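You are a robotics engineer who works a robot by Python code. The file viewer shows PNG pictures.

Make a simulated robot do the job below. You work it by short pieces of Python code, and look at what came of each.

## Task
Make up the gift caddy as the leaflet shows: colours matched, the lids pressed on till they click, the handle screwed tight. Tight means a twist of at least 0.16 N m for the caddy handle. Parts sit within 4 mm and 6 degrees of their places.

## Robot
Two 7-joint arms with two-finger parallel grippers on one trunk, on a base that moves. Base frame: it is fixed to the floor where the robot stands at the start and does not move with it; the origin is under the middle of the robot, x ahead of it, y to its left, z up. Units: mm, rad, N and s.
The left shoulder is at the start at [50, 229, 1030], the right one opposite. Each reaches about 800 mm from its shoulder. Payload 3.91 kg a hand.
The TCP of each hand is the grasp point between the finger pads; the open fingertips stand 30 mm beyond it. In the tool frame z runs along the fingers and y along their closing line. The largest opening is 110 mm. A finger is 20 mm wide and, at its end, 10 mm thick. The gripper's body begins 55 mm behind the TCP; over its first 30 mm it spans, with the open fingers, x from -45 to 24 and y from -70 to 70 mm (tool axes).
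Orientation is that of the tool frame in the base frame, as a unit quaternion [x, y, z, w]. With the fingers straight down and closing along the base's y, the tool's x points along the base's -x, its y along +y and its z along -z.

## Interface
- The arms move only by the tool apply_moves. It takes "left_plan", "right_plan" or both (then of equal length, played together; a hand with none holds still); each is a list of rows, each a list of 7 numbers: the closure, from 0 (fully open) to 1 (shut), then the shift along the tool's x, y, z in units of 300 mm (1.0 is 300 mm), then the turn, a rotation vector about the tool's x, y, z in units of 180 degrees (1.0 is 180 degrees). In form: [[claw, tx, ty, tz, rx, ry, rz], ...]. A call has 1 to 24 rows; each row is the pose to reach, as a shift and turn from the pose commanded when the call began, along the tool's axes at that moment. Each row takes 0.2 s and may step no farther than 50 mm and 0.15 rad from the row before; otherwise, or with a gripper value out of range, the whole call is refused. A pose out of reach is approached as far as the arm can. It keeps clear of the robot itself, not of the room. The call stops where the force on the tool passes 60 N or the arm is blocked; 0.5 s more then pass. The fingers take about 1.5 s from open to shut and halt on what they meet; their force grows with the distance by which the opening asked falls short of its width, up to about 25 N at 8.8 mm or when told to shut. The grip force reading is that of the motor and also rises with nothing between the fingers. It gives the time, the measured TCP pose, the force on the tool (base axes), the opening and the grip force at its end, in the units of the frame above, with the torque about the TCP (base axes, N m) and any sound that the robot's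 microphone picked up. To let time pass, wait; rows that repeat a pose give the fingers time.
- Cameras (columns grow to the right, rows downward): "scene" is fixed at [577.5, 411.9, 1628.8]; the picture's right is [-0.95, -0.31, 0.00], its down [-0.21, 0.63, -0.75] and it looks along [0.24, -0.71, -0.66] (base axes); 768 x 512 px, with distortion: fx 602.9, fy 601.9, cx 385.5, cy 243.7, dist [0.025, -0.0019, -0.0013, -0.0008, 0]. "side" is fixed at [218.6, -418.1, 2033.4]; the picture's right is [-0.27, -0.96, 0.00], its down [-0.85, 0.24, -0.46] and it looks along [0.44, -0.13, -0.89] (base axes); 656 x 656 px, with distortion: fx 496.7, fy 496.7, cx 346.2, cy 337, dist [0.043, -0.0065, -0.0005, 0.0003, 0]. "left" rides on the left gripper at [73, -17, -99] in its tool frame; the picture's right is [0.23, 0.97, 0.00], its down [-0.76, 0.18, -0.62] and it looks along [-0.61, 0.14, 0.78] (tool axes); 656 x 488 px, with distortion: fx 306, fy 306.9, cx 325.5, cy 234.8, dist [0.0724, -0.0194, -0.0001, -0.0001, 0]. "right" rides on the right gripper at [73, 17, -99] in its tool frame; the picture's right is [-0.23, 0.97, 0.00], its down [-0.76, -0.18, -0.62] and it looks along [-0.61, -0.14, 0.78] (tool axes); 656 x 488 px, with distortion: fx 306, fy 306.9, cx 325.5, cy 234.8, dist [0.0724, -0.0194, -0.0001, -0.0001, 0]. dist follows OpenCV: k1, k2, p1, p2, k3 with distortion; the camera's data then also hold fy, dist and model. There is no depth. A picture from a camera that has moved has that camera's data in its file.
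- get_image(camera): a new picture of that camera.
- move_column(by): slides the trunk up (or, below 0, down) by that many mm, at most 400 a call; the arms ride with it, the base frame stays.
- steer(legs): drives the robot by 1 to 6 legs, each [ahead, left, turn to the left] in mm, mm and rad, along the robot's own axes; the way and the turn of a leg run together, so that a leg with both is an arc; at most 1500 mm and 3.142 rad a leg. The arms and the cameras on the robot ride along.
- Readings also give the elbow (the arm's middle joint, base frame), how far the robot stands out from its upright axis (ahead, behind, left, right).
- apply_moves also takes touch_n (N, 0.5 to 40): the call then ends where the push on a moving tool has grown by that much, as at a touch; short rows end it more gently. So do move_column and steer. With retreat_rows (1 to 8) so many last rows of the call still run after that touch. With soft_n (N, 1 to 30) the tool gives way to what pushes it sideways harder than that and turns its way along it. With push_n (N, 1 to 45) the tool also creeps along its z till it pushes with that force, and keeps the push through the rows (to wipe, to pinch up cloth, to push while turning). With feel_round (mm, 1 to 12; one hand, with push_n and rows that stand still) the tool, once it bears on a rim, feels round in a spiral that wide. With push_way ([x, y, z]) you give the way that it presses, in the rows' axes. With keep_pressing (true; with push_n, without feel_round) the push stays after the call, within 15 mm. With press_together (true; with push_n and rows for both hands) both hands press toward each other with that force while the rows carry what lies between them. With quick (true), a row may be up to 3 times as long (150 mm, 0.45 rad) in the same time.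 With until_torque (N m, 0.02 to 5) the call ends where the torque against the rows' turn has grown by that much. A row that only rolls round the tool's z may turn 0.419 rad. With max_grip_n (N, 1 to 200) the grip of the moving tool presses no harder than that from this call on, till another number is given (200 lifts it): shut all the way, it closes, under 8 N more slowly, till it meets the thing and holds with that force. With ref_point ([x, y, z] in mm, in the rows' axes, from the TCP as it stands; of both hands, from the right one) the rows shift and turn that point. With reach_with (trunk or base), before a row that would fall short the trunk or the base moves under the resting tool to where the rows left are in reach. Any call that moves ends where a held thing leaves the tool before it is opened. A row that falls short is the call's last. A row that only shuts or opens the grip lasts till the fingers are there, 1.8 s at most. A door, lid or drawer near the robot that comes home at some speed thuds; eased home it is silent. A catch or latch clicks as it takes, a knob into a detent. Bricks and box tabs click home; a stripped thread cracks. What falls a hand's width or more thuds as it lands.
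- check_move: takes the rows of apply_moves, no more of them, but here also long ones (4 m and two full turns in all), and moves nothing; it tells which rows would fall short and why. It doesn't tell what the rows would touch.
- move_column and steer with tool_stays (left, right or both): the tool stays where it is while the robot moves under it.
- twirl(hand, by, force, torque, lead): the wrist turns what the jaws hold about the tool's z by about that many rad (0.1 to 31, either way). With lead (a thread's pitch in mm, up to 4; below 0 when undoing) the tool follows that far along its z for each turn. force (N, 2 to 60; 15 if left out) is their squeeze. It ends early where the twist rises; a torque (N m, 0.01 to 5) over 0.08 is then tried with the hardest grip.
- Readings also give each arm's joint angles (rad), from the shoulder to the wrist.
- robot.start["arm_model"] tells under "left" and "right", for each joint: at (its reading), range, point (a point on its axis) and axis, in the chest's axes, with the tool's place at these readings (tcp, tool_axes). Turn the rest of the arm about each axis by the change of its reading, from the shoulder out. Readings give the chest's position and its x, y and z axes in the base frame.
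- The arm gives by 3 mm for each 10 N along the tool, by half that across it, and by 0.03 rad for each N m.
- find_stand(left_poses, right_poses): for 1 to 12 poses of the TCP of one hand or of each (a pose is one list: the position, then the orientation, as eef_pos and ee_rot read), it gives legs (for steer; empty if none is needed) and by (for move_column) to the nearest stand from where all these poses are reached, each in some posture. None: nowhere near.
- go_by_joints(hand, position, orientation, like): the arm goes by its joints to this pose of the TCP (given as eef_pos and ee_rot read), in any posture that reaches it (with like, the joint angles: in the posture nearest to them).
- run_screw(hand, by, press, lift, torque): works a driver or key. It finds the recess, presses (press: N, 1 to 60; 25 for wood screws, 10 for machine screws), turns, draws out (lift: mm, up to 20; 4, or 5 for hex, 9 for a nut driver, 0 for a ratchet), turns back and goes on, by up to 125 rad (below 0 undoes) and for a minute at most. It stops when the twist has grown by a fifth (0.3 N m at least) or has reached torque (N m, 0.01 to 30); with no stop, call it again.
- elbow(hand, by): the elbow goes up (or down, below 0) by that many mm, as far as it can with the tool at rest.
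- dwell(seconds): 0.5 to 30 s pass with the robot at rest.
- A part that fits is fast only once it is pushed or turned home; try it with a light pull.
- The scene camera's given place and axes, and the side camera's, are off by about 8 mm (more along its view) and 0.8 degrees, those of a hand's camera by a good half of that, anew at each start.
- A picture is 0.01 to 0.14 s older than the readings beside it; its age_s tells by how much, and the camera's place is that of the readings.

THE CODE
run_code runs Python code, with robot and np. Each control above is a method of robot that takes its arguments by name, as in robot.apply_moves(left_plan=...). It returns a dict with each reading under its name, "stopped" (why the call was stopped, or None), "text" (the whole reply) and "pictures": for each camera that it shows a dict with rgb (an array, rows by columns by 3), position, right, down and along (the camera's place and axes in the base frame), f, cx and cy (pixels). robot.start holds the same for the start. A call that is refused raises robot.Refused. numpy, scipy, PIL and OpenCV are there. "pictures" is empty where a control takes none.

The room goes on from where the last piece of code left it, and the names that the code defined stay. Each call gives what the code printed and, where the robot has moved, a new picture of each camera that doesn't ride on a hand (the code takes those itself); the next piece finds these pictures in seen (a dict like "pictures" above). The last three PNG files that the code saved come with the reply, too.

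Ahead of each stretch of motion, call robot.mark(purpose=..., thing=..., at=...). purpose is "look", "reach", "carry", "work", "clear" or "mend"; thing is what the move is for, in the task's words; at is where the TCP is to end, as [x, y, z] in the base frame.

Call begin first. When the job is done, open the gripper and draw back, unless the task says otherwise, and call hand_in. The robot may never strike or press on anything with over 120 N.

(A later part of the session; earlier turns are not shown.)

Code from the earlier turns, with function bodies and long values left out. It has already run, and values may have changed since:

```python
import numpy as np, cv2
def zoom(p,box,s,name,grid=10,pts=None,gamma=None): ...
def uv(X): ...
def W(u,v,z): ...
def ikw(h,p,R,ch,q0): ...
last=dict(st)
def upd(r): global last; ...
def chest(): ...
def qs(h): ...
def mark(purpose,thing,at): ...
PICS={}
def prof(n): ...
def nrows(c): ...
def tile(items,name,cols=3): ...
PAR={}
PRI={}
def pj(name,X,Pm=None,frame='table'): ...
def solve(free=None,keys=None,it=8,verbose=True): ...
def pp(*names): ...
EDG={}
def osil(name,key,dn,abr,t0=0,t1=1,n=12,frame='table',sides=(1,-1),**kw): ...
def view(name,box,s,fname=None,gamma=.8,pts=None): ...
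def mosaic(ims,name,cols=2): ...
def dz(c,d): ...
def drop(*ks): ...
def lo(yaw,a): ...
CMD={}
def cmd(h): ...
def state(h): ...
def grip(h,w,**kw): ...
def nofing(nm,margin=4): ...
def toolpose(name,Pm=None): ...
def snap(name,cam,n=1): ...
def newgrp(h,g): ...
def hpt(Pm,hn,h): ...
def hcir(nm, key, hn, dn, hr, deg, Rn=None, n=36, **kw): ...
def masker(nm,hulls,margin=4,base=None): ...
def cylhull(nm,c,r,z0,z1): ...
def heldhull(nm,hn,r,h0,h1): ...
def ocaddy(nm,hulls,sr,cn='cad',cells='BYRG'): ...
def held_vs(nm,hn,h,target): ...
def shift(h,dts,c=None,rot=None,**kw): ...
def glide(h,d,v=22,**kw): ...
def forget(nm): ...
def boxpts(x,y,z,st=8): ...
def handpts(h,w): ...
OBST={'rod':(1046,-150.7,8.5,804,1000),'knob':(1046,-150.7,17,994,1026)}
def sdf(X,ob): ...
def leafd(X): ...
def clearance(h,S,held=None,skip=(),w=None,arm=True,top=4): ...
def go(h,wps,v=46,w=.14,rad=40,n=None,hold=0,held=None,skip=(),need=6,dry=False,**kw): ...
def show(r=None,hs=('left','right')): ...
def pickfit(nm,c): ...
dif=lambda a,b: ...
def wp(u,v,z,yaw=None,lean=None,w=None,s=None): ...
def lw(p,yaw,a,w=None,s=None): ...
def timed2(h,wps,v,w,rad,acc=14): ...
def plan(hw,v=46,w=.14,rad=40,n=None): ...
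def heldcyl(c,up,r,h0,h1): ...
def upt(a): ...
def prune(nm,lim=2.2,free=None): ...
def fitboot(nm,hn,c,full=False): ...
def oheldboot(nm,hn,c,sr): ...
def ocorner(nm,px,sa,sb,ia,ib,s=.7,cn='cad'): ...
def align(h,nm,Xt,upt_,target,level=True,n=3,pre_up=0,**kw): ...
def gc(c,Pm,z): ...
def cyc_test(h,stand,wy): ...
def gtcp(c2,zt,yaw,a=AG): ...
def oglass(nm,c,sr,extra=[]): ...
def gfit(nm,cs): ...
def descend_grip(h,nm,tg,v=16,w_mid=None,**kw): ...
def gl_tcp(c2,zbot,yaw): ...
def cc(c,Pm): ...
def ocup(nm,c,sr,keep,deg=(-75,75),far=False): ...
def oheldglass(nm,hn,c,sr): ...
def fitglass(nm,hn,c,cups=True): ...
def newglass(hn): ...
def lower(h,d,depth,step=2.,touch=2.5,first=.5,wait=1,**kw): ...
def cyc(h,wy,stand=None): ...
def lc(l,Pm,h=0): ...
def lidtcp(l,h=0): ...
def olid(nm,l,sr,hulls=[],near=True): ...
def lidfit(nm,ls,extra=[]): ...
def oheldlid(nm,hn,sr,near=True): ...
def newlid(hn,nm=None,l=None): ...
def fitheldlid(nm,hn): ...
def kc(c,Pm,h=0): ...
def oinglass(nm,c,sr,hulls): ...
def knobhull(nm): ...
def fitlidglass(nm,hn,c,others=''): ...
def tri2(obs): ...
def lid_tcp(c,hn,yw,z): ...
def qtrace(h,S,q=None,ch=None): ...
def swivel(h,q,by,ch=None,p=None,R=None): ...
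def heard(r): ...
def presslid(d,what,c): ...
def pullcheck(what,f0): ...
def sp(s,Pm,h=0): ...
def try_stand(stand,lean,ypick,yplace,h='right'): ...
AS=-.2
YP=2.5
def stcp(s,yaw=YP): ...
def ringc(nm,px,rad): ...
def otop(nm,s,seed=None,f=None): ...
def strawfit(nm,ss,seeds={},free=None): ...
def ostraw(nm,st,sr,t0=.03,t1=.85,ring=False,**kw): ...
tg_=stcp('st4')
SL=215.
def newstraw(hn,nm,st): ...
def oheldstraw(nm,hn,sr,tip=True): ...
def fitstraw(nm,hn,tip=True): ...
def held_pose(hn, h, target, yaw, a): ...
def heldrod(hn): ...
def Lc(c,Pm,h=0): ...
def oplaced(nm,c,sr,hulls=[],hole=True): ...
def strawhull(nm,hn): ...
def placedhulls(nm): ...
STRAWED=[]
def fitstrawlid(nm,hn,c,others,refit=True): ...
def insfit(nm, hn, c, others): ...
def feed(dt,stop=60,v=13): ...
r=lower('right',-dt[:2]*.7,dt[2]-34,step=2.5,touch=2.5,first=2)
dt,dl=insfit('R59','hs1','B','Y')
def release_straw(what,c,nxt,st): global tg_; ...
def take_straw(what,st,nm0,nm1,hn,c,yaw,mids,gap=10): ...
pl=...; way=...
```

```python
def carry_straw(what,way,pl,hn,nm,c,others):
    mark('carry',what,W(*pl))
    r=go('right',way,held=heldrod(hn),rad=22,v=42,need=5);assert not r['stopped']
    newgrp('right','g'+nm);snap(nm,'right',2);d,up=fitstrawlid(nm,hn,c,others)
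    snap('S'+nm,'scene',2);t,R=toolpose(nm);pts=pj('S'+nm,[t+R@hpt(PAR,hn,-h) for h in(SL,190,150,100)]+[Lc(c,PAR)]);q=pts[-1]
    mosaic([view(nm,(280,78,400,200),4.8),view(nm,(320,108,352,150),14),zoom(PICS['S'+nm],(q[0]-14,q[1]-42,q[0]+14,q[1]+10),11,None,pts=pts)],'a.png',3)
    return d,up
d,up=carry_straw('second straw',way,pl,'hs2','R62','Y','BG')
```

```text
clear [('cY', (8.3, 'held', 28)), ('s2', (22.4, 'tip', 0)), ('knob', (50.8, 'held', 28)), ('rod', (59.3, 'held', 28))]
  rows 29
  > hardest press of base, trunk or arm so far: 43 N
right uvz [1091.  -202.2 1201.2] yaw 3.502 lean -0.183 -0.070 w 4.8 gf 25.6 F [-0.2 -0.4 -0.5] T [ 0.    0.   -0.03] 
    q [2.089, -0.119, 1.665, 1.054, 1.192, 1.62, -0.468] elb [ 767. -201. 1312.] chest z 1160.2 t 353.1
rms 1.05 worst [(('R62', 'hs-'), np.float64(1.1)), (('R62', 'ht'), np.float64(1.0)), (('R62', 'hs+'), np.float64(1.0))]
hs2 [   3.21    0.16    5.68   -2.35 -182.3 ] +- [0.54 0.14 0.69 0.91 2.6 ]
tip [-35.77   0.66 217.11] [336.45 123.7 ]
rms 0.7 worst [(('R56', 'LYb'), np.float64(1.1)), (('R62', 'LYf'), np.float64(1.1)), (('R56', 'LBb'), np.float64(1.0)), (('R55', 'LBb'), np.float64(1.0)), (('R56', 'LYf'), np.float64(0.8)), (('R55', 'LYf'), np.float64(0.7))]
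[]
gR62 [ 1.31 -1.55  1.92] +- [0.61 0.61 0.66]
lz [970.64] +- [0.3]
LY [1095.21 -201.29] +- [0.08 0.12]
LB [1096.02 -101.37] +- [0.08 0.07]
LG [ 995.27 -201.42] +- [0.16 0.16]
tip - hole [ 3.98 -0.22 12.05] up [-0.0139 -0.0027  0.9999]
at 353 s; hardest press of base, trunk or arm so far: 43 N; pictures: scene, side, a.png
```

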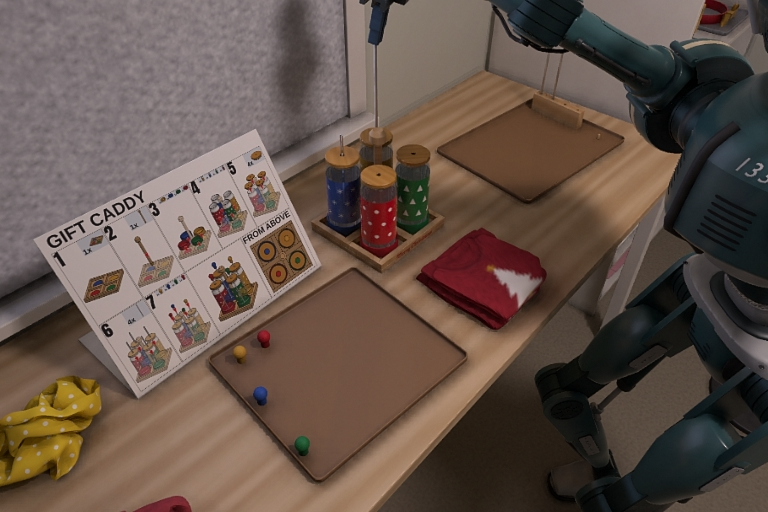

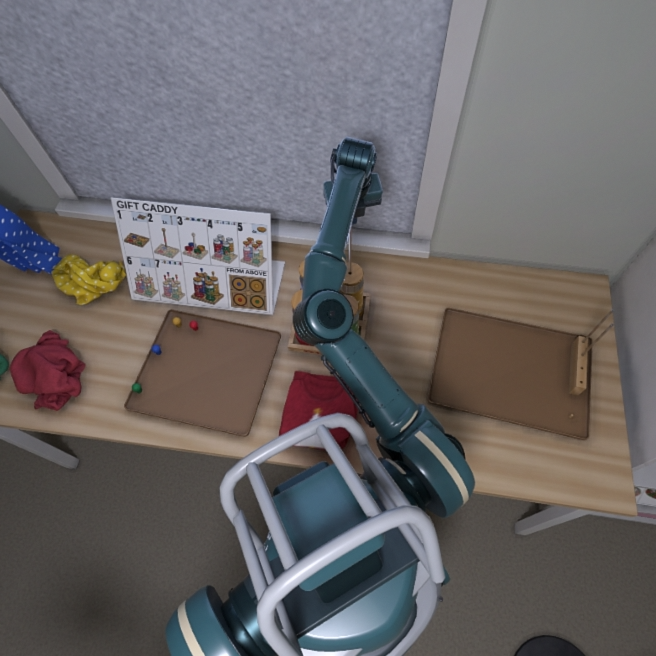

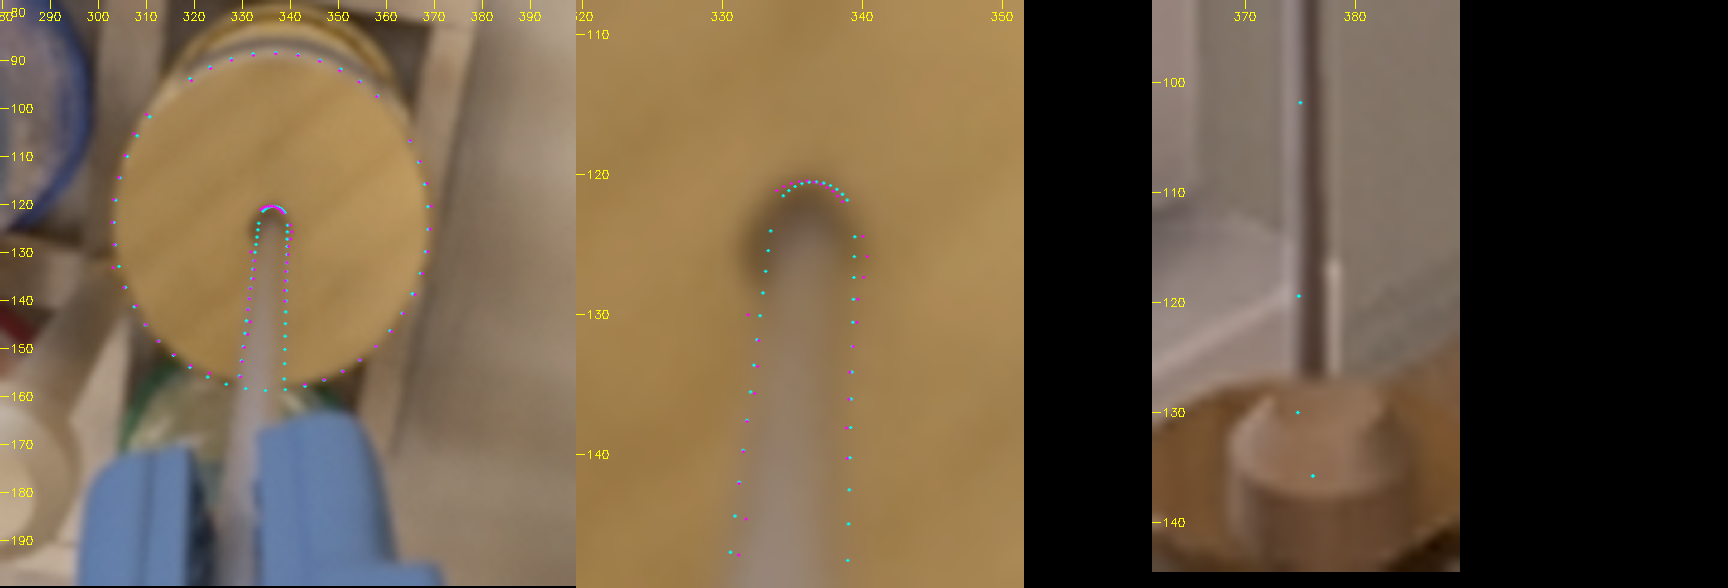

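```python
CS=(-.55,-.2,1)
def oheldstraw(nm,hn,sr,tip=True):
    kp=nofing(nm,2)
    osil(nm,'hs',[hn],lambda Pm:(hpt(Pm,hn,-SL),hpt(Pm,hn,0),3.),.06,.6,n=16,frame='tool',search=sr,minc=2,keep=kp,s=.4,chan=CS)
    if tip: hcir(nm,'ht',hn,[],lambda Pm:(-SL,3.),(-50,50),search=sr,minc=2,keep=kp,s=.3,chan=CS)
forget('R62');PAR['hs2'][:]=PRI['hs2'][0]
d,up=fitstrawlid('R62','hs2','Y','BG')
mosaic([view('R62',(320,108,352,150),14)],'a.png',1)
im=PICS['R62']['rgb'].astype(float)@np.array(CS);print(im[118:130,332:341].round())
im=PICS['R55']['rgb'].astype(float)@np.array(CS);print(im[118:130,332:341].round())
```

```text
rms 1.66 worst [(('R62', 'hs-'), np.float64(2.5)), (('R62', 'hs+'), np.float64(1.3)), (('R62', 'ht'), np.float64(0.5))]
hs2 [   3.07    0.01    5.89    1.82 -187.86] +- [0.54 0.13 0.69 0.91 2.6 ]
tip [-37.08  -0.38 217.1 ] [335.71 125.24]
rms 0.7 worst [(('R56', 'LYb'), np.float64(1.1)), (('R62', 'LYf'), np.float64(1.1)), (('R56', 'LBb'), np.float64(1.0)), (('R55', 'LBb'), np.float64(1.0)), (('R56', 'LYf'), np.float64(0.8)), (('R55', 'LYf'), np.float64(0.7))]
[('R62', 'hs-')]
gR62 [ 1.31 -1.55  1.92] +- [0.61 0.61 0.66]
lz [970.64] +- [0.3]
LY [1095.21 -201.29] +- [0.08 0.12]
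LB [1096.02 -101.37] +- [0.08 0.07]
LG [ 995.27 -201.42] +- [0.16 0.16]
tip - hole [ 2.4   0.3  11.81] up [-0.0072 -0.0047  1.    ]
[[-43. -42. -41. -42. -40. -42. -41. -42. -42.]
 [-43. -41. -40. -40. -39. -39. -39. -40. -40.]
 [-41. -39. -37. -35. -34. -36. -36. -38. -40.]
 [-38. -37. -34. -31. -29. -31. -33. -37. -40.]
 [-37. -32. -28. -24. -21. -24. -29. -34. -37.]
 [-35. -29. -22. -17. -15. -18. -25. -31. -37.]
 [-33. -25. -17. -12. -12. -14. -22. -31. -36.]
 [-32. -22. -14. -11. -11. -15. -22. -31. -36.]
 [-31. -23. -15. -12. -13. -17. -23. -32. -38.]
 [-32. -26. -17. -14. -16. -19. -27. -33. -37.]
 [-34. -26. -18. -16. -17. -21. -28. -33. -36.]
 [-34. -27. -20. -16. -18. -23. -29. -33. -37.]]
[[-45. -42. -40. -39. -39. -40. -42. -42. -44.]
 [-40. -35. -31. -29. -30. -33. -38. -40. -43.]
 [-32. -23. -16. -13. -15. -23. -32. -37. -41.]
 [-21.  -7.   3.   6.   1. -10. -23. -33. -39.]
 [-11.   7.  17.  18.  13.  -0. -16. -30. -38.]
 [ -4.  14.  21.  20.  15.   2. -15. -29. -37.]
 [ -3.  10.  17.  15.  10.  -1. -17. -29. -37.]
 [-10.   3.   9.   7.   2.  -6. -19. -31. -39.]
 [-17.  -6.  -2.  -2.  -6. -12. -20. -31. -38.]
 [-22. -16. -10.  -9. -11. -16. -22. -31. -38.]
 [-28. -22. -17. -14. -14. -17. -24. -31. -37.]
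 [-33. -27. -21. -17. -16. -19. -25. -31. -36.]]
at 353 s; hardest press of base, trunk or arm so far: 43 N; pictures: a.png
```

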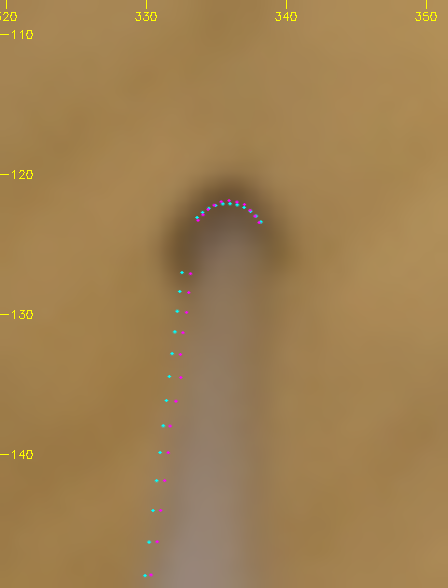

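```python
for nm in('R55','R56','R62'): print(nm,PICS[nm]['rgb'].astype(float).mean(2)[117:130,335:338].mean(1).round())
for pol in(1,-1):
    hcir('R55','tt','hs1',[],lambda Pm:(-SL,3.),(-40,40),search=2,minc=2,chan=(1,1,1),pol=pol);print(pol,EDG.get(('R55','tt'),[np.zeros((0,2))])[0].round(1).tolist());drop(('R55','tt'))
```

```text
R55 [114. 110.  94.  76.  61.  55.  58.  71.  86.  94.  99. 103. 106.]
R56 [108. 107. 107. 105.  96.  78.  63.  67.  81.  90.  96. 101. 104.]
R62 [105. 104. 100.  90.  71.  62.  65.  72.  82.  88.  91.  94.  96.]
1 []
-1 [[334.3, 124.9], [334.7, 124.6], [335.2, 124.4], [335.7, 124.2], [336.2, 124.2], [336.7, 124.3], [337.2, 124.6], [337.4, 125.0], [337.7, 125.5]]
at 353 s; hardest press of base, trunk or arm so far: 43 N; pictures: none, as the robot has not moved
```

```python
def oheldstraw(nm,hn,sr,tip=True):
    kp=nofing(nm,2)
    osil(nm,'hs',[hn],lambda Pm:(hpt(Pm,hn,-SL),hpt(Pm,hn,0),3.),.06,.6,n=16,frame='tool',search=sr,minc=2,keep=kp,s=.6,chan=CS,bias=.5) if False else osil(nm,'hs',[hn],lambda Pm:(hpt(Pm,hn,-SL),hpt(Pm,hn,0),2.7),.06,.6,n=16,frame='tool',search=sr,minc=2,keep=kp,s=.5,chan=CS)
    if tip: hcir(nm,'ht',hn,[],lambda Pm:(-SL,3.),(-40,40),search=sr,minc=2,keep=kp,s=.3,chan=(1,1,1),pol=-1)
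forget('R62');PAR['hs2'][:]=PRI['hs2'][0]
d,up=fitstrawlid('R62','hs2','Y','BG')
mark('work','second straw',W(1092,-203,1022))
def centre(d,nm,hn,c,others,gap=3.5):
    z=d[2]-gap;r=shift('right',[(-d[0],-d[1],-z*k) for k in (.35,.75,1)])
    snap(nm,'right',2);d,up=fitstrawlid(nm,hn,c,others,refit=False);mosaic([view(nm,(320,108,352,150),14)],'a.png',1);return d,up
d,up=centre(d,'R63','hs2','Y','BG')
```

```text
rms 1.01 worst [(('R62', 'ht'), np.float64(1.4)), (('R62', 'hs-'), np.float64(1.0)), (('R62', 'hs+'), np.float64(0.4))]
hs2 [   3.82   -0.11    5.78    4.41 -201.92] +- [0.56 0.14 0.69 0.98 2.72]
tip [-39.3   -1.06 216.41] [335.51 127.81]
rms 0.7 worst [(('R56', 'LYb'), np.float64(1.1)), (('R62', 'LYf'), np.float64(1.1)), (('R56', 'LBb'), np.float64(1.0)), (('R55', 'LBb'), np.float64(1.0)), (('R56', 'LYf'), np.float64(0.8)), (('R55', 'LYf'), np.float64(0.7))]
[]
gR62 [ 1.31 -1.55  1.92] +- [0.61 0.61 0.66]
lz [970.64] +- [0.3]
LY [1095.21 -201.29] +- [0.08 0.12]
LB [1096.02 -101.37] +- [0.08 0.07]
LG [ 995.27 -201.42] +- [0.16 0.16]
tip - hole [ 0.    0.12 12.06] up [ 0.0068 -0.0021  1.    ]
  > hardest press of base, trunk or arm so far: 43 N
right uvz [1091.4 -203.6 1193.8] yaw 3.502 lean -0.185 -0.071 w 4.8 gf 25.3 F [-0.5  0.4  0. ] T [0.01 0.02 0.  ] 
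    q [2.079, -0.126, 1.67, 1.079, 1.199, 1.602, -0.48] elb [ 766. -195. 1309.] chest z 1160.2 t 354.0
rms 0.7 worst [(('R56', 'LYb'), np.float64(1.1)), (('R62', 'LYf'), np.float64(1.0)), (('R56', 'LBb'), np.float64(1.0)), (('R55', 'LBb'), np.float64(1.0)), (('R63', 'LYf'), np.float64(1.0)), (('R56', 'LYf'), np.float64(0.8))]
[]
gR62 [ 1.27 -1.55  1.72] +- [0.1  0.13 0.37]
lz [970.53] +- [0.29]
LY [1095.2  -201.35] +- [0.07 0.11]
LB [1096.01 -101.36] +- [0.08 0.07]
LG [ 995.22 -201.47] +- [0.16 0.15]
tip - hole [ 0.55 -0.21  3.86] up [ 0.0062 -0.0033  1.    ]
at 354 s; hardest press of base, trunk or arm so far: 43 N; pictures: scene, side, a.png
```

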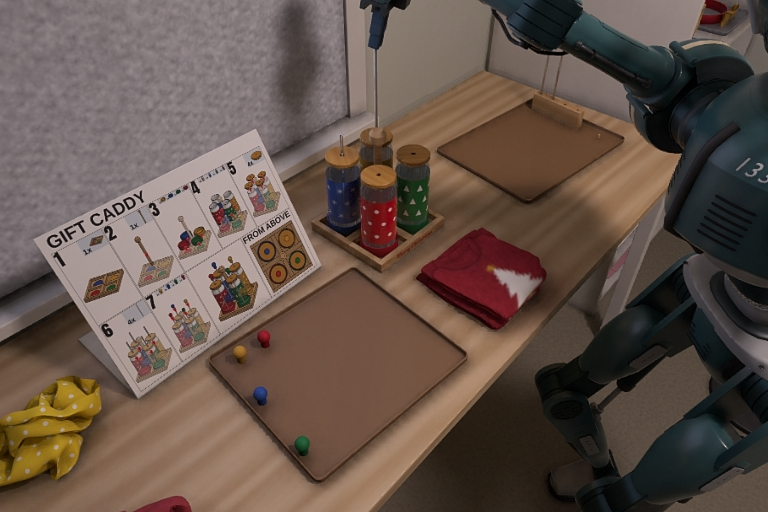

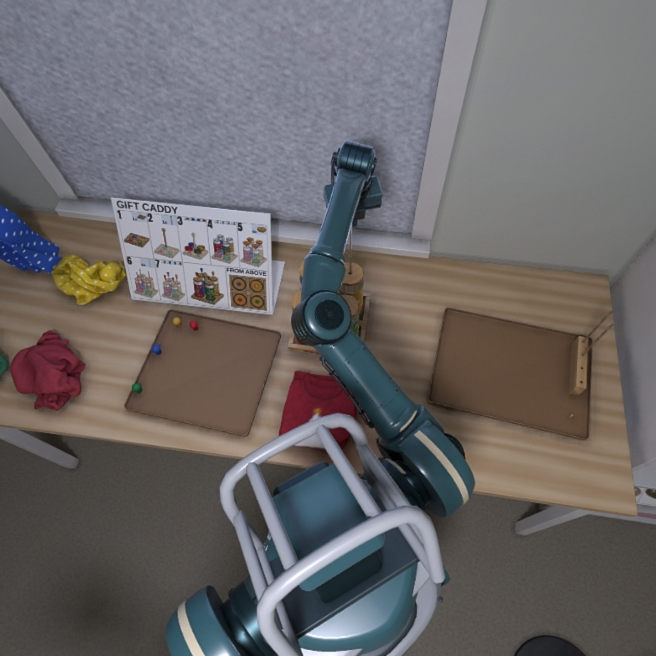

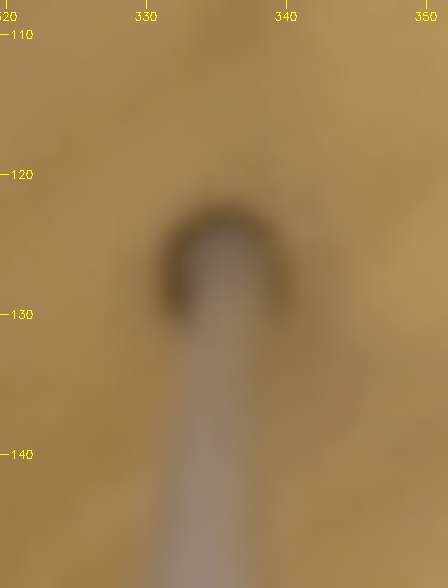

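```python
def insert(d,hn,c,others,n0):
    zs=[1.5,3.5,5.5,8,11,15,20,25,30,35,40]
    r=shift('right',[(-d[0],-d[1],-z) for z in zs],touch_n=3);print(r['stopped'],heard(r))
    nm='R%d'%n0;snap(nm,'right',2);dt,dl=insfit(nm,hn,c,others)
    if r['stopped']: return None
    r=feed(dt,stop=55);assert not r['stopped']
    nm='R%d'%(n0+1);snap(nm,'right',2);dt,dl=insfit(nm,hn,c,others)
    r=lower('right',-dt[:2]*.7,dt[2]-39,step=2.2,touch=2.5,first=2);print(r['stopped'],heard(r))
    nm='R%d'%(n0+2);snap(nm,'right',2);dt,dl=insfit(nm,hn,c,others[:1]);view(nm,(0,0,656,488),1.5,'a.png');return dt
dt=insert(d*[1.2,1,1],'hs2','Y','BG',64)
```

```text
> hardest press of base, trunk or arm so far: 43 N
right uvz [1090.7 -202.5 1153.8] yaw 3.502 lean -0.185 -0.071 w 4.8 gf 24.8 F [ 0.3 -0.3 -0.6] T [ 0.   -0.01  0.  ] 
    q [2.025, -0.168, 1.696, 1.187, 1.237, 1.527, -0.529] elb [ 760. -183. 1296.] chest z 1160.2 t 356.6
None []
rms 0.79 worst [(('R62', 'LYf'), np.float64(1.0)), (('R64', 'Lxf'), np.float64(1.0)), (('R64', 'LBf'), np.float64(1.0)), (('R63', 'LYf'), np.float64(0.9)), (('R64', 'LBb'), np.float64(0.8)), (('R62', 'LBb'), np.float64(0.7))]
lid moved [-0.17 -0.31] line-lid rest [-0.67  0.2 ] top-lid [  0.29  -0.42 178.89] up [ 0.0054 -0.0035  1.    ]
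  > hardest press of base, trunk or arm so far: 43 N
right uvz [1091.5 -203.4 1029.5] yaw 3.502 lean -0.182 -0.067 w 4.8 gf 25.1 F [-0.9 -0.5 -0.1] T [ 0.   -0.01 -0.01] 
    q [1.854, -0.208, 1.815, 1.356, 1.375, 1.297, -0.632] elb [ 761. -165. 1245.] chest z 1163.0 t 359.4
rms 0.87 worst [(('R65', 'LBf'), np.float64(1.4)), (('R65', 'Lxf'), np.float64(1.2)), (('R62', 'LYf'), np.float64(1.0)), (('R63', 'LYf'), np.float64(0.9)), (('R65', 'Lxb'), np.float64(0.8)), (('R62', 'LBf'), np.float64(0.7))]
lid moved [0.19 0.34] line-lid rest [0.26 0.48] top-lid [ 0.59  0.36 53.24] up [ 0.0062 -0.0022  1.    ]
STOPPED: stopped in row 6 (right hand): the force on the tool changed by as much as was asked; the commanded pose now l
  > hardest press of base, trunk or arm so far: 43 N
right uvz [1090.2 -202.9 1021.1] yaw 3.500 lean -0.185 -0.071 w 4.8 gf 25.4 F [0.5 0.6 0.2] T [0.01 0.   0.07] 
    q [1.841, -0.211, 1.822, 1.365, 1.388, 1.283, -0.641] elb [ 763. -161. 1240.] chest z 1162.9 t 361.1
stopped in row 6 (right hand): the force on the tool changed by as much as was asked; the commanded pose now lies on the row's line, as far along as the tool got []
rms 0.82 worst [(('R66', 'LBf'), np.float64(1.3)), (('R62', 'LYf'), np.float64(1.0)), (('R66', 'Lxf'), np.float64(1.0)), (('R63', 'LYf'), np.float64(0.9)), (('R62', 'LBf'), np.float64(0.7)), (('R62', 'LYb'), np.float64(0.7))]
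lid moved [0.29 0.51] line-lid rest [-0.34 -0.03] top-lid [-0.07 -0.2  44.81] up [ 0.0059 -0.0038  1.    ]
at 361 s; hardest press of base, trunk or arm so far: 43 N; pictures: scene, side, a.png
```

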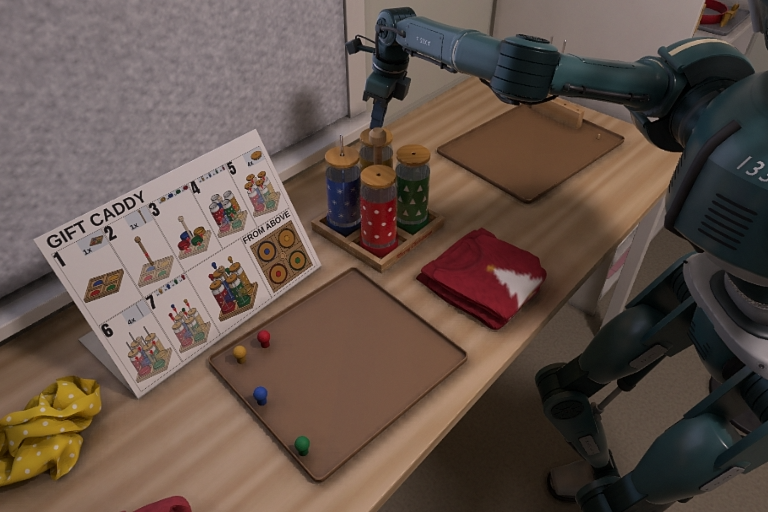

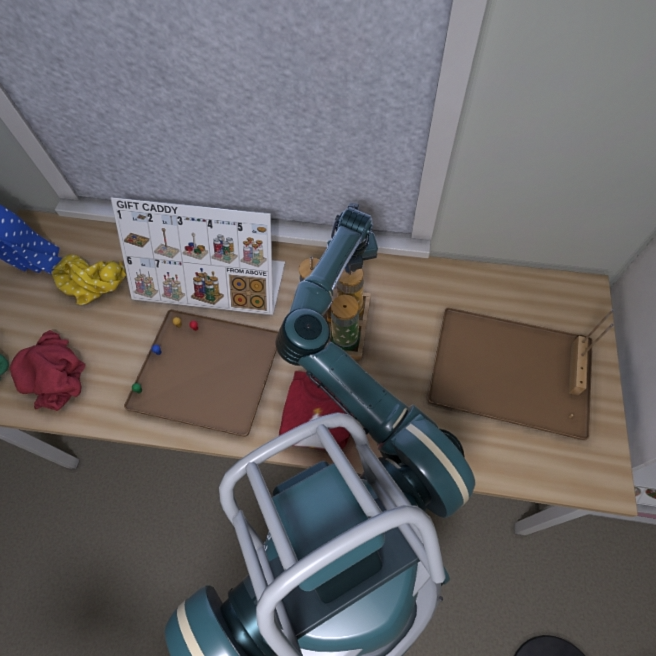

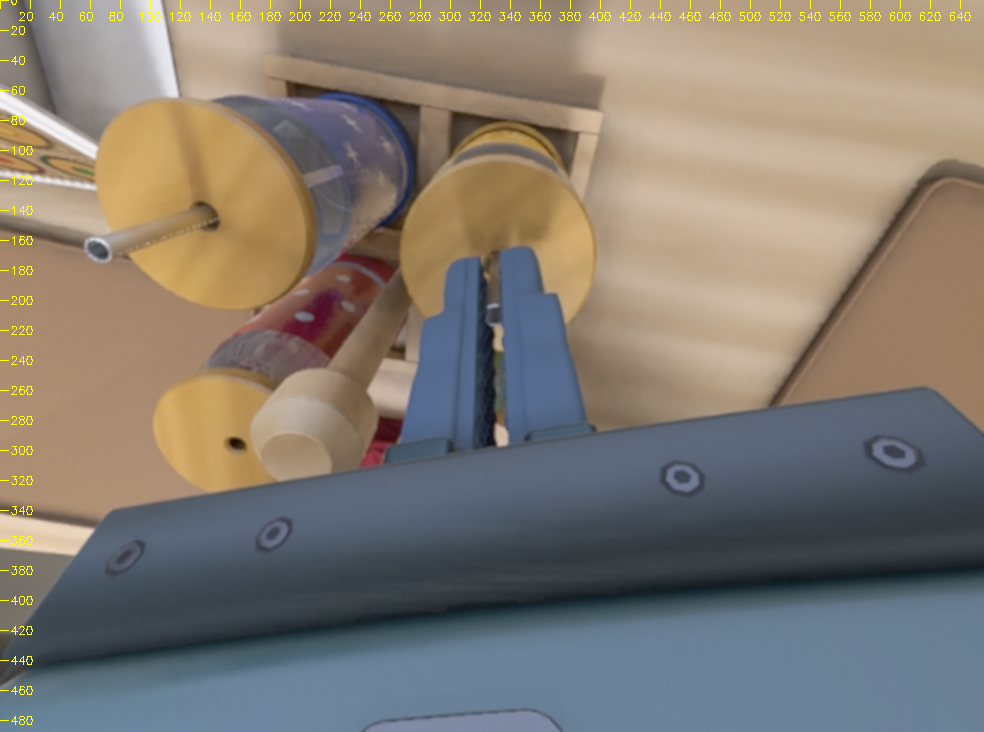

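```python
release_straw('second straw','Y','third straw','st2')
newgrp('right','gR67');snap('R67','right',2)
strawfit('R67',['st2','st1'])
view('R67',(230,60,390,210),5,'a.png',pts=np.vstack([pj('R67',[sp('st%d'%i,PAR,-h) for h in(0,163)]) for i in(1,2)]));
assert np.abs(PAR['gR67']).max()<3
way,pl=take_straw('third straw','st2','R67','R68','hs3','R',3.8,lambda s0,pl,yw,ln:[lw((s0[0]-2,s0[1]+110,1135),2.6,AS),lw((1005,-400,pl[2]+14),3.3,AS),wp(pl[0]-2,-220,pl[2]+14,yw-.1,ln)])
```

```text
> hardest press of base, trunk or arm so far: 43 N
right uvz [1090.2 -202.9 1021. ] yaw 3.500 lean -0.185 -0.071 w 26.0 gf 0.1 F [ 0.6  0.8 -0.3] T [ 0.02 -0.02  0.02] 
    q [1.841, -0.211, 1.822, 1.365, 1.388, 1.283, -0.641] elb [ 763. -161. 1240.] chest z 1162.9 t 361.9
  clear [('xY', (8.7, 'tip', 0)), ('s2', (17.7, 'tip', 20)), ('knob', (20.7, 'finger', 0)), ('cY', (22.2, 'tip', 0))]
  rows 21
  qmin [ 1.86 -0.21  1.2   1.01  1.23  1.3  -0.8 ] qmax [ 2.3   1.07  1.81  1.74  1.37  1.38 -0.56] elb [ 875. -525. 1253.]
  clear [('xY', (8.7, 'tip', 0)), ('s2', (17.7, 'tip', 20)), ('knob', (20.7, 'finger', 0)), ('cY', (22.2, 'tip', 0))]
  rows 21
  > hardest press of base, trunk or arm so far: 43 N
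right uvz [1010.9 -827.5 1045.9] yaw 2.498 lean -0.155 0.121 w 26.0 gf 0.2 F [-0.1  0.4  0. ] T [-0.01 -0.03  0.  ] 
    q [2.272, 1.066, 1.264, 1.016, 1.243, 1.311, -0.644] elb [ 875. -526. 1254.] chest z 1163.0 t 366.6
st2 pred [334.1 178.5] 5.7 found [334.5 178.1] 5.8
st1 pred [278.1 118. ] 6.5 found [278.4 117.4] 6.8
rms 0.68 worst [(('R67', 'st2s-'), np.float64(1.1)), (('R30', 'st2s+'), np.float64(1.0)), (('R52', 'st2s+'), np.float64(0.9)), (('R60', 'st1s+'), np.float64(0.9)), (('R52', 'st2c'), np.float64(0.9)), (('R67', 'st1s-'), np.float64(0.8))]
[]
gR67 [ 0.    0.3  -0.19] +- [0.57 0.57 0.78]
st2 [1014.12 -830.37    0.12   -1.01] +- [0.07 0.08 0.89 1.15]
st1 [1053.74 -834.88   -0.7    -1.47] +- [0.08 0.1  1.07 1.34]
  > hardest press of base, trunk or arm so far: 43 N
right uvz [1009.9 -829.8 1001.6] yaw 2.502 lean -0.155 0.121 w 5.0 gf 24.9 F [ 0.1  0.6 -0.2] T [ 0.07 -0.04 -0.04] 
    q [2.222, 1.101, 1.396, 1.038, 1.23, 1.208, -0.665] elb [ 875. -531. 1242.] chest z 1163.0 t 368.3
[   2.489837      0.            4.38637512    1.         -198.81790905]
  clear [('cR', (7.9, 'held', 27)), ('cG', (21.5, 'held', 22)), ('s1', (21.9, 'tip', 0)), ('knob', (30.0, 'held', 23))]
  rows 28
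  qmin [ 1.76 -0.4   1.12  0.98  1.14  1.24 -0.97] qmax [ 2.33  1.1   1.48  1.69  1.69  1.97 -0.66] elb [ 710. -128. 1227.]
at 368 s; hardest press of base, trunk or arm so far: 43 N; pictures: scene, side, a.png
```

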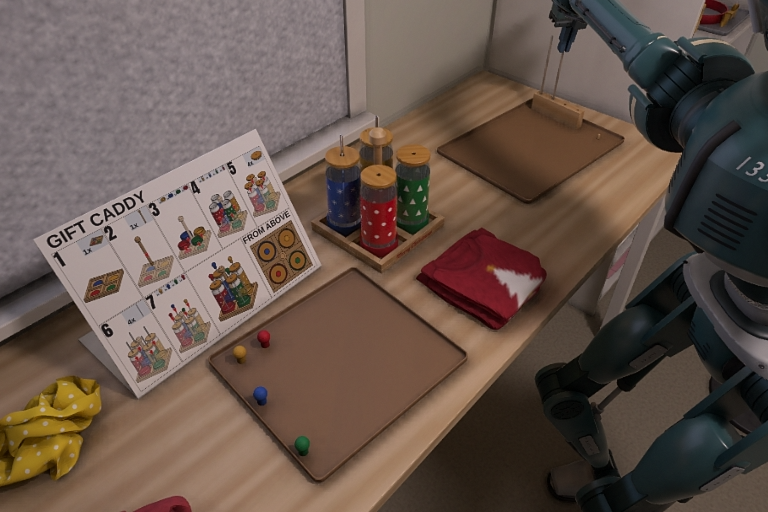

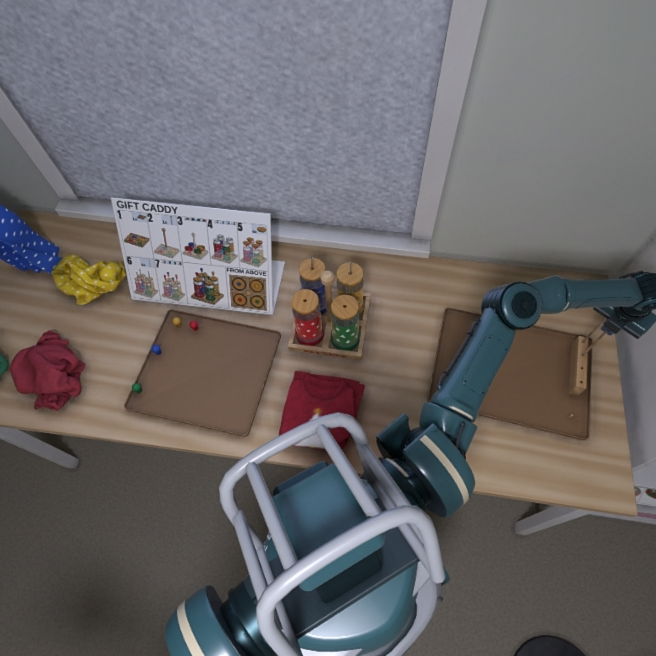

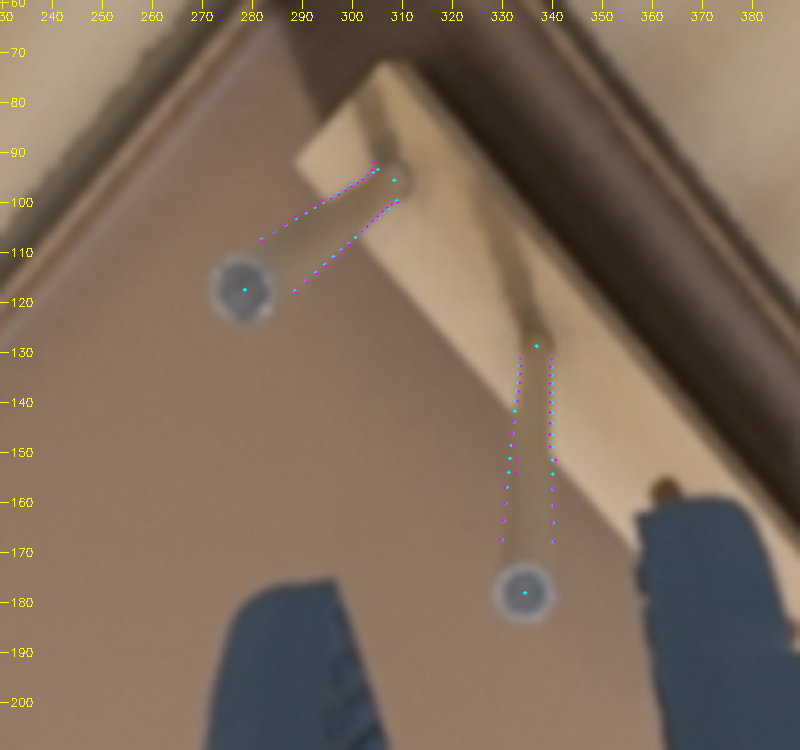

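```python
s0=state('right');pl,yw,ln=held_pose('hs3',-SL,np.r_[PAR['LR'],PAR['lz'][0]+10],3.8,AS)
def trace_w(h,wl,q):
    ch=chest();Q=[];prev=None
    for w_ in wl:
        w_=np.array(w_,float)
        for k in (np.linspace(0,1,9)[1:] if prev is not None else [1]):
            s=w_ if prev is None else prev+(w_-prev)*k;q,e1,e2,Ps=ikw(h,W(*s[:3]),lo(s[3],s[4]),ch,q);Q.append(q)
        prev=w_
    Q=np.array(Q);print('  qmin',Q.min(0).round(2),'qmax',Q.max(0).round(2),'elb',uv(Ps[3]).round());return q,Ps
mid=(1008,-640,1150,2.7,AS)
q,Ps=trace_w('right',[(*s0[:3],2.5,AS),(s0[0],s0[1],1087,2.5,AS),mid],qs('right'))
for by in (0,40,70,100):
    qq,Ps=swivel('right',q,by,p=W(*mid[:3]),R=lo(*mid[3:])) if by else (q,Ps);print(by,qq.round(2),uv(Ps[3]).round())
    q2,_=trace_w('right',[mid,(1005,-400,1212,3.3,AS),(*dz(pl,13),3.8,AS)],qq);trace_w('right',[(*pl,3.8,AS),(*dz(pl,-180),3.8,AS)],q2)
```

```text
qmin [ 2.16  0.45  1.12  0.95  1.19  1.21 -0.81] qmax [ 2.34  1.11  1.4   1.55  1.26  1.46 -0.62] elb [ 861. -346. 1318.]
0 [ 2.16  0.45  1.27  1.55  1.19  1.46 -0.81] [ 861. -346. 1318.]
  qmin [ 1.82 -0.4   1.17  1.23  1.14  1.46 -0.96] qmax [ 2.16  0.45  1.45  1.7   1.63  1.96 -0.65] elb [ 708. -131. 1244.]
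  qmin [ 1.18 -0.4   0.83  1.27  1.69  1.93 -0.68] qmax [ 1.76 -0.4   1.12  1.54  2.15  2.01 -0.63] elb [ 701. -135. 1064.]
40 [ 2.34  0.41  1.37  1.55  1.    1.3  -0.72] [ 835. -358. 1359.]
  qmin [ 2.25 -0.4   1.37  1.23  0.97  1.3  -0.86] qmax [ 2.34  0.41  2.    1.7   1.09  1.57 -0.54] elb [ 673. -174. 1350.]
  qmin [ 2.16 -0.4   2.03  1.27  0.98  1.   -0.68] qmax [ 2.31 -0.39  2.33  1.54  1.09  1.48 -0.55] elb [ 687. -154. 1315.]
70 [ 2.51  0.39  1.47  1.55  0.81  1.18 -0.62] [ 810. -377. 1389.]
  qmin [ 2.32 -0.38  1.47  1.23  0.79  1.18 -0.75] qmax [ 2.51  0.39  2.06  1.7   0.98  1.49 -0.53] elb [ 673. -179. 1357.]
  qmin [ 2.16 -0.4   2.06  1.27  0.97  1.   -0.68] qmax [ 2.31 -0.39  2.33  1.54  1.09  1.46 -0.54] elb [ 687. -154. 1314.]
100 [ 2.72  0.38  1.6   1.55  0.53  1.05 -0.44] [ 776. -413. 1419.]
  qmin [ 2.47 -0.27  1.6   1.23  0.52  1.05 -0.56] qmax [ 2.72  0.38  2.37  1.7   0.7   1.36 -0.4 ] elb [ 679. -216. 1391.]
  qmin [ 2.26 -0.3   2.38  1.27  0.71  0.87 -0.57] qmax [ 2.47 -0.28  2.52  1.54  0.88  1.32 -0.41] elb [ 704. -180. 1343.]
at 368 s; hardest press of base, trunk or arm so far: 43 N; pictures: none, as the robot has not moved
```

```python
mark('carry','third straw',W(*pl))
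r=go('right',[wp(s0[0],s0[1],s0[2]+85,s=17),lw(mid[:3],2.7,AS)],held=heldrod('hs3'),rad=22,v=42,need=5);assert not r['stopped']
r=upd(robot.elbow(hand='right',by=95));CMD.clear();show(r,('right',));print(r['stopped'])
snap('R69','right',2)
way=[lw((1003,-400,pl[2]+14),3.3,AS),wp(pl[0]-2,-220,pl[2]+14,yw-.1,ln),wp(*dz(pl,13),yw,ln,s=22),wp(*pl,yw,ln,s=6)]
Sd=go('right',way,held=heldrod('hs3'),rad=22,dry=True);qtrace('right',Sd['right'])
zoom(PICS['R69'],(315,105,355,165),12,'a.png',pts=pj('R69',hpt(PAR,'hs3',-SL),None,'tool'));
```

```text
clear [('s1', (21.9, 'tip', 0)), ('wall', (56.4, 'cam', 0)), ('sill', (196.8, 'cam', 11)), ('cG', (334.4, 'forearm', 11))]
  rows 12
  > hardest press of base, trunk or arm so far: 43 N
right uvz [1007.9 -638.6 1150.8] yaw 2.699 lean -0.183 0.089 w 5.0 gf 25.1 F [-0.   0.3  0.1] T [-0.01  0.02 -0.01] 
    q [2.161, 0.442, 1.271, 1.557, 1.189, 1.454, -0.803] elb [ 858. -346. 1316.] chest z 1163.0 t 371.2
  > hardest press of base, trunk or arm so far: 43 N
right uvz [1008.  -639.1 1150.5] yaw 2.699 lean -0.185 0.087 w 5.0 gf 25.1 F [-1.3 -0.2 -0.6] T [-0.03 -0.03 -0.03] 
    q [2.66, 0.374, 1.569, 1.555, 0.611, 1.075, -0.494] elb [ 785. -400. 1412.] chest z 1163.5 t 372.4
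None
  clear [('cR', (7.9, 'held', 18)), ('cG', (21.5, 'held', 13)), ('knob', (30.0, 'held', 14)), ('rod', (38.6, 'held', 14))]
  rows 19
  qmin [ 2.43 -0.31  1.59  1.25  0.59  1.08 -0.63] qmax [ 2.66  0.34  2.3   1.7   0.79  1.38 -0.45] elb [ 676. -203. 1381.]
at 372 s; hardest press of base, trunk or arm so far: 43 N; pictures: scene, side, a.png
```

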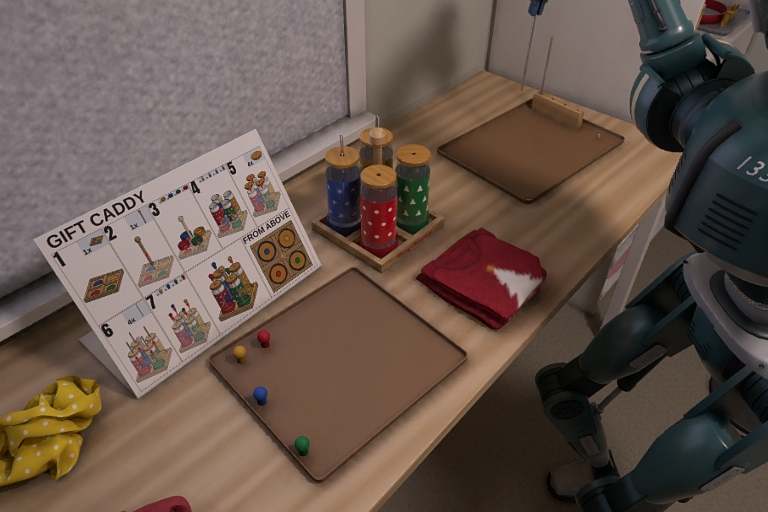

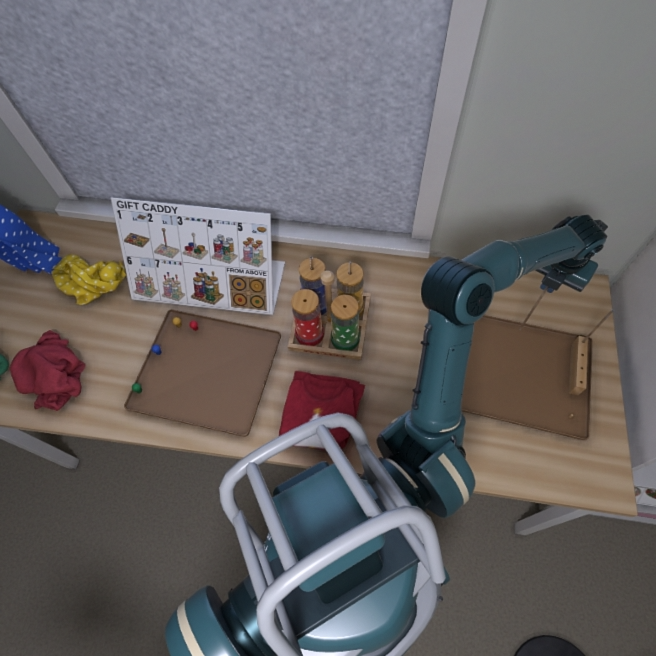

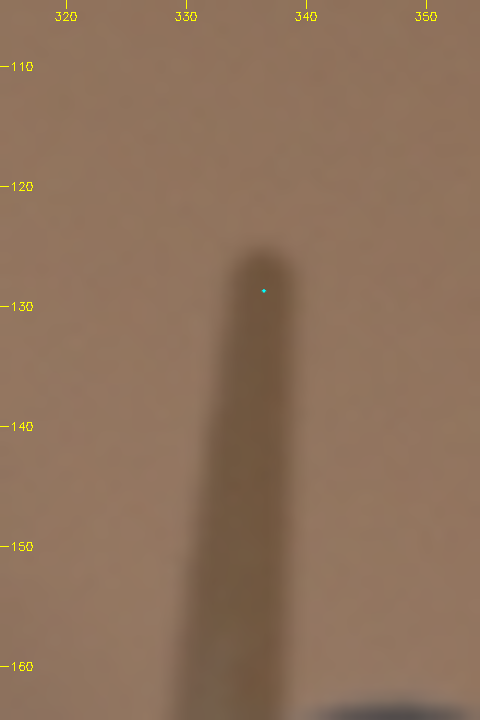

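```python
def fitstraw_plain(nm,hn):
    kp=nofing(nm,2)
    for sr in (2.5,1.5):
        osil(nm,'hs',[hn],lambda Pm:(hpt(Pm,hn,-SL),hpt(Pm,hn,0),3.),.02,.55,n=16,frame='tool',search=sr,minc=2,keep=kp,s=.4,chan=(1,1,1))
        hcir(nm,'ht',hn,[],lambda Pm:(-SL,3.),(-60,60),search=sr,minc=2,keep=kp,s=.3,chan=(1,1,1));solve(free=[hn],verbose=sr<2)
    pp(hn);print('tip',hpt(PAR,hn,-SL).round(2),pj(nm,hpt(PAR,hn,-SL),None,'tool').round(2))
fitstraw_plain('R69','hs3')
pl,yw,ln=held_pose('hs3',-SL,np.r_[PAR['LR'],PAR['lz'][0]+7],3.8,AS)
way=[lw((1003,-400,pl[2]+17),3.3,AS),wp(pl[0]-2,-220,pl[2]+17,yw-.1,ln),wp(*dz(pl,15),yw,ln,s=22),wp(*pl,yw,ln,s=6)]
def carry_straw(what,way,pl,hn,nm,c,others,refit=True):
    mark('carry',what,W(*pl))
    r=go('right',way,held=heldrod(hn),rad=22,v=42,need=4);assert not r['stopped']
    newgrp('right','g'+nm);snap(nm,'right',2);d,up=fitstrawlid(nm,hn,c,others,refit)
    snap('S'+nm,'scene',2);t,R=toolpose(nm);pts=pj('S'+nm,[t+R@hpt(PAR,hn,-h) for h in(SL,190,150,100)]+[Lc(c,PAR)]);q=pts[-1]
    mosaic([view(nm,(280,78,400,200),4.8),view(nm,(320,108,352,150),14,pts=pj(nm,hpt(PAR,hn,-SL),None,'tool')),zoom(PICS['S'+nm],(q[0]-14,q[1]-42,q[0]+14,q[1]+10),11,None,pts=pts)],'a.png',3)
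    return d,up
d,up=carry_straw('third straw',way,pl,'hs3','R70','R','G',False)
```

```text
rms 0.43 worst [(('R69', 'hs+'), np.float64(0.4)), (('R69', 'hs-'), np.float64(0.4)), (('R69', 'ht'), np.float64(0.4))]
hs3 [   2.65   -0.08    4.52    1.85 -199.93] +- [0.54 0.13 0.69 0.85 2.6 ]
tip [-40.05  -0.47 215.23] [336.26 128.84]
  clear [('cR', (4.9, 'held', 19)), ('cG', (21.1, 'held', 14)), ('knob', (30.0, 'held', 14)), ('rod', (38.7, 'held', 14))]
  rows 20
  > hardest press of base, trunk or arm so far: 43 N
right uvz [ 996.1 -103.5 1196.4] yaw 3.803 lean -0.157 -0.121 w 5.0 gf 24.7 F [-0.1 -0.1 -0.1] T [-0.01  0.01  0.01] 
    q [2.423, -0.318, 2.292, 1.276, 0.794, 1.353, -0.463] elb [ 677. -203. 1379.] chest z 1162.9 t 376.8
rms 0.68 worst [(('R56', 'LYb'), np.float64(1.1)), (('R56', 'LBb'), np.float64(1.0)), (('R62', 'LYf'), np.float64(1.0)), (('R55', 'LBb'), np.float64(1.0)), (('R63', 'LYf'), np.float64(0.9)), (('R56', 'LYf'), np.float64(0.8))]
[]
gR70 [-0.57 -0.28  1.69] +- [0.62 0.64 0.72]
lz [970.46] +- [0.12]
LR [997.2  -99.52] +- [0.22 0.25]
LG [ 995.21 -201.5 ] +- [0.12 0.11]
tip - hole [ 0.47 -2.16  8.83] up [0.0026 0.0012 1.    ]
at 377 s; hardest press of base, trunk or arm so far: 43 N; pictures: scene, side, a.png
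```

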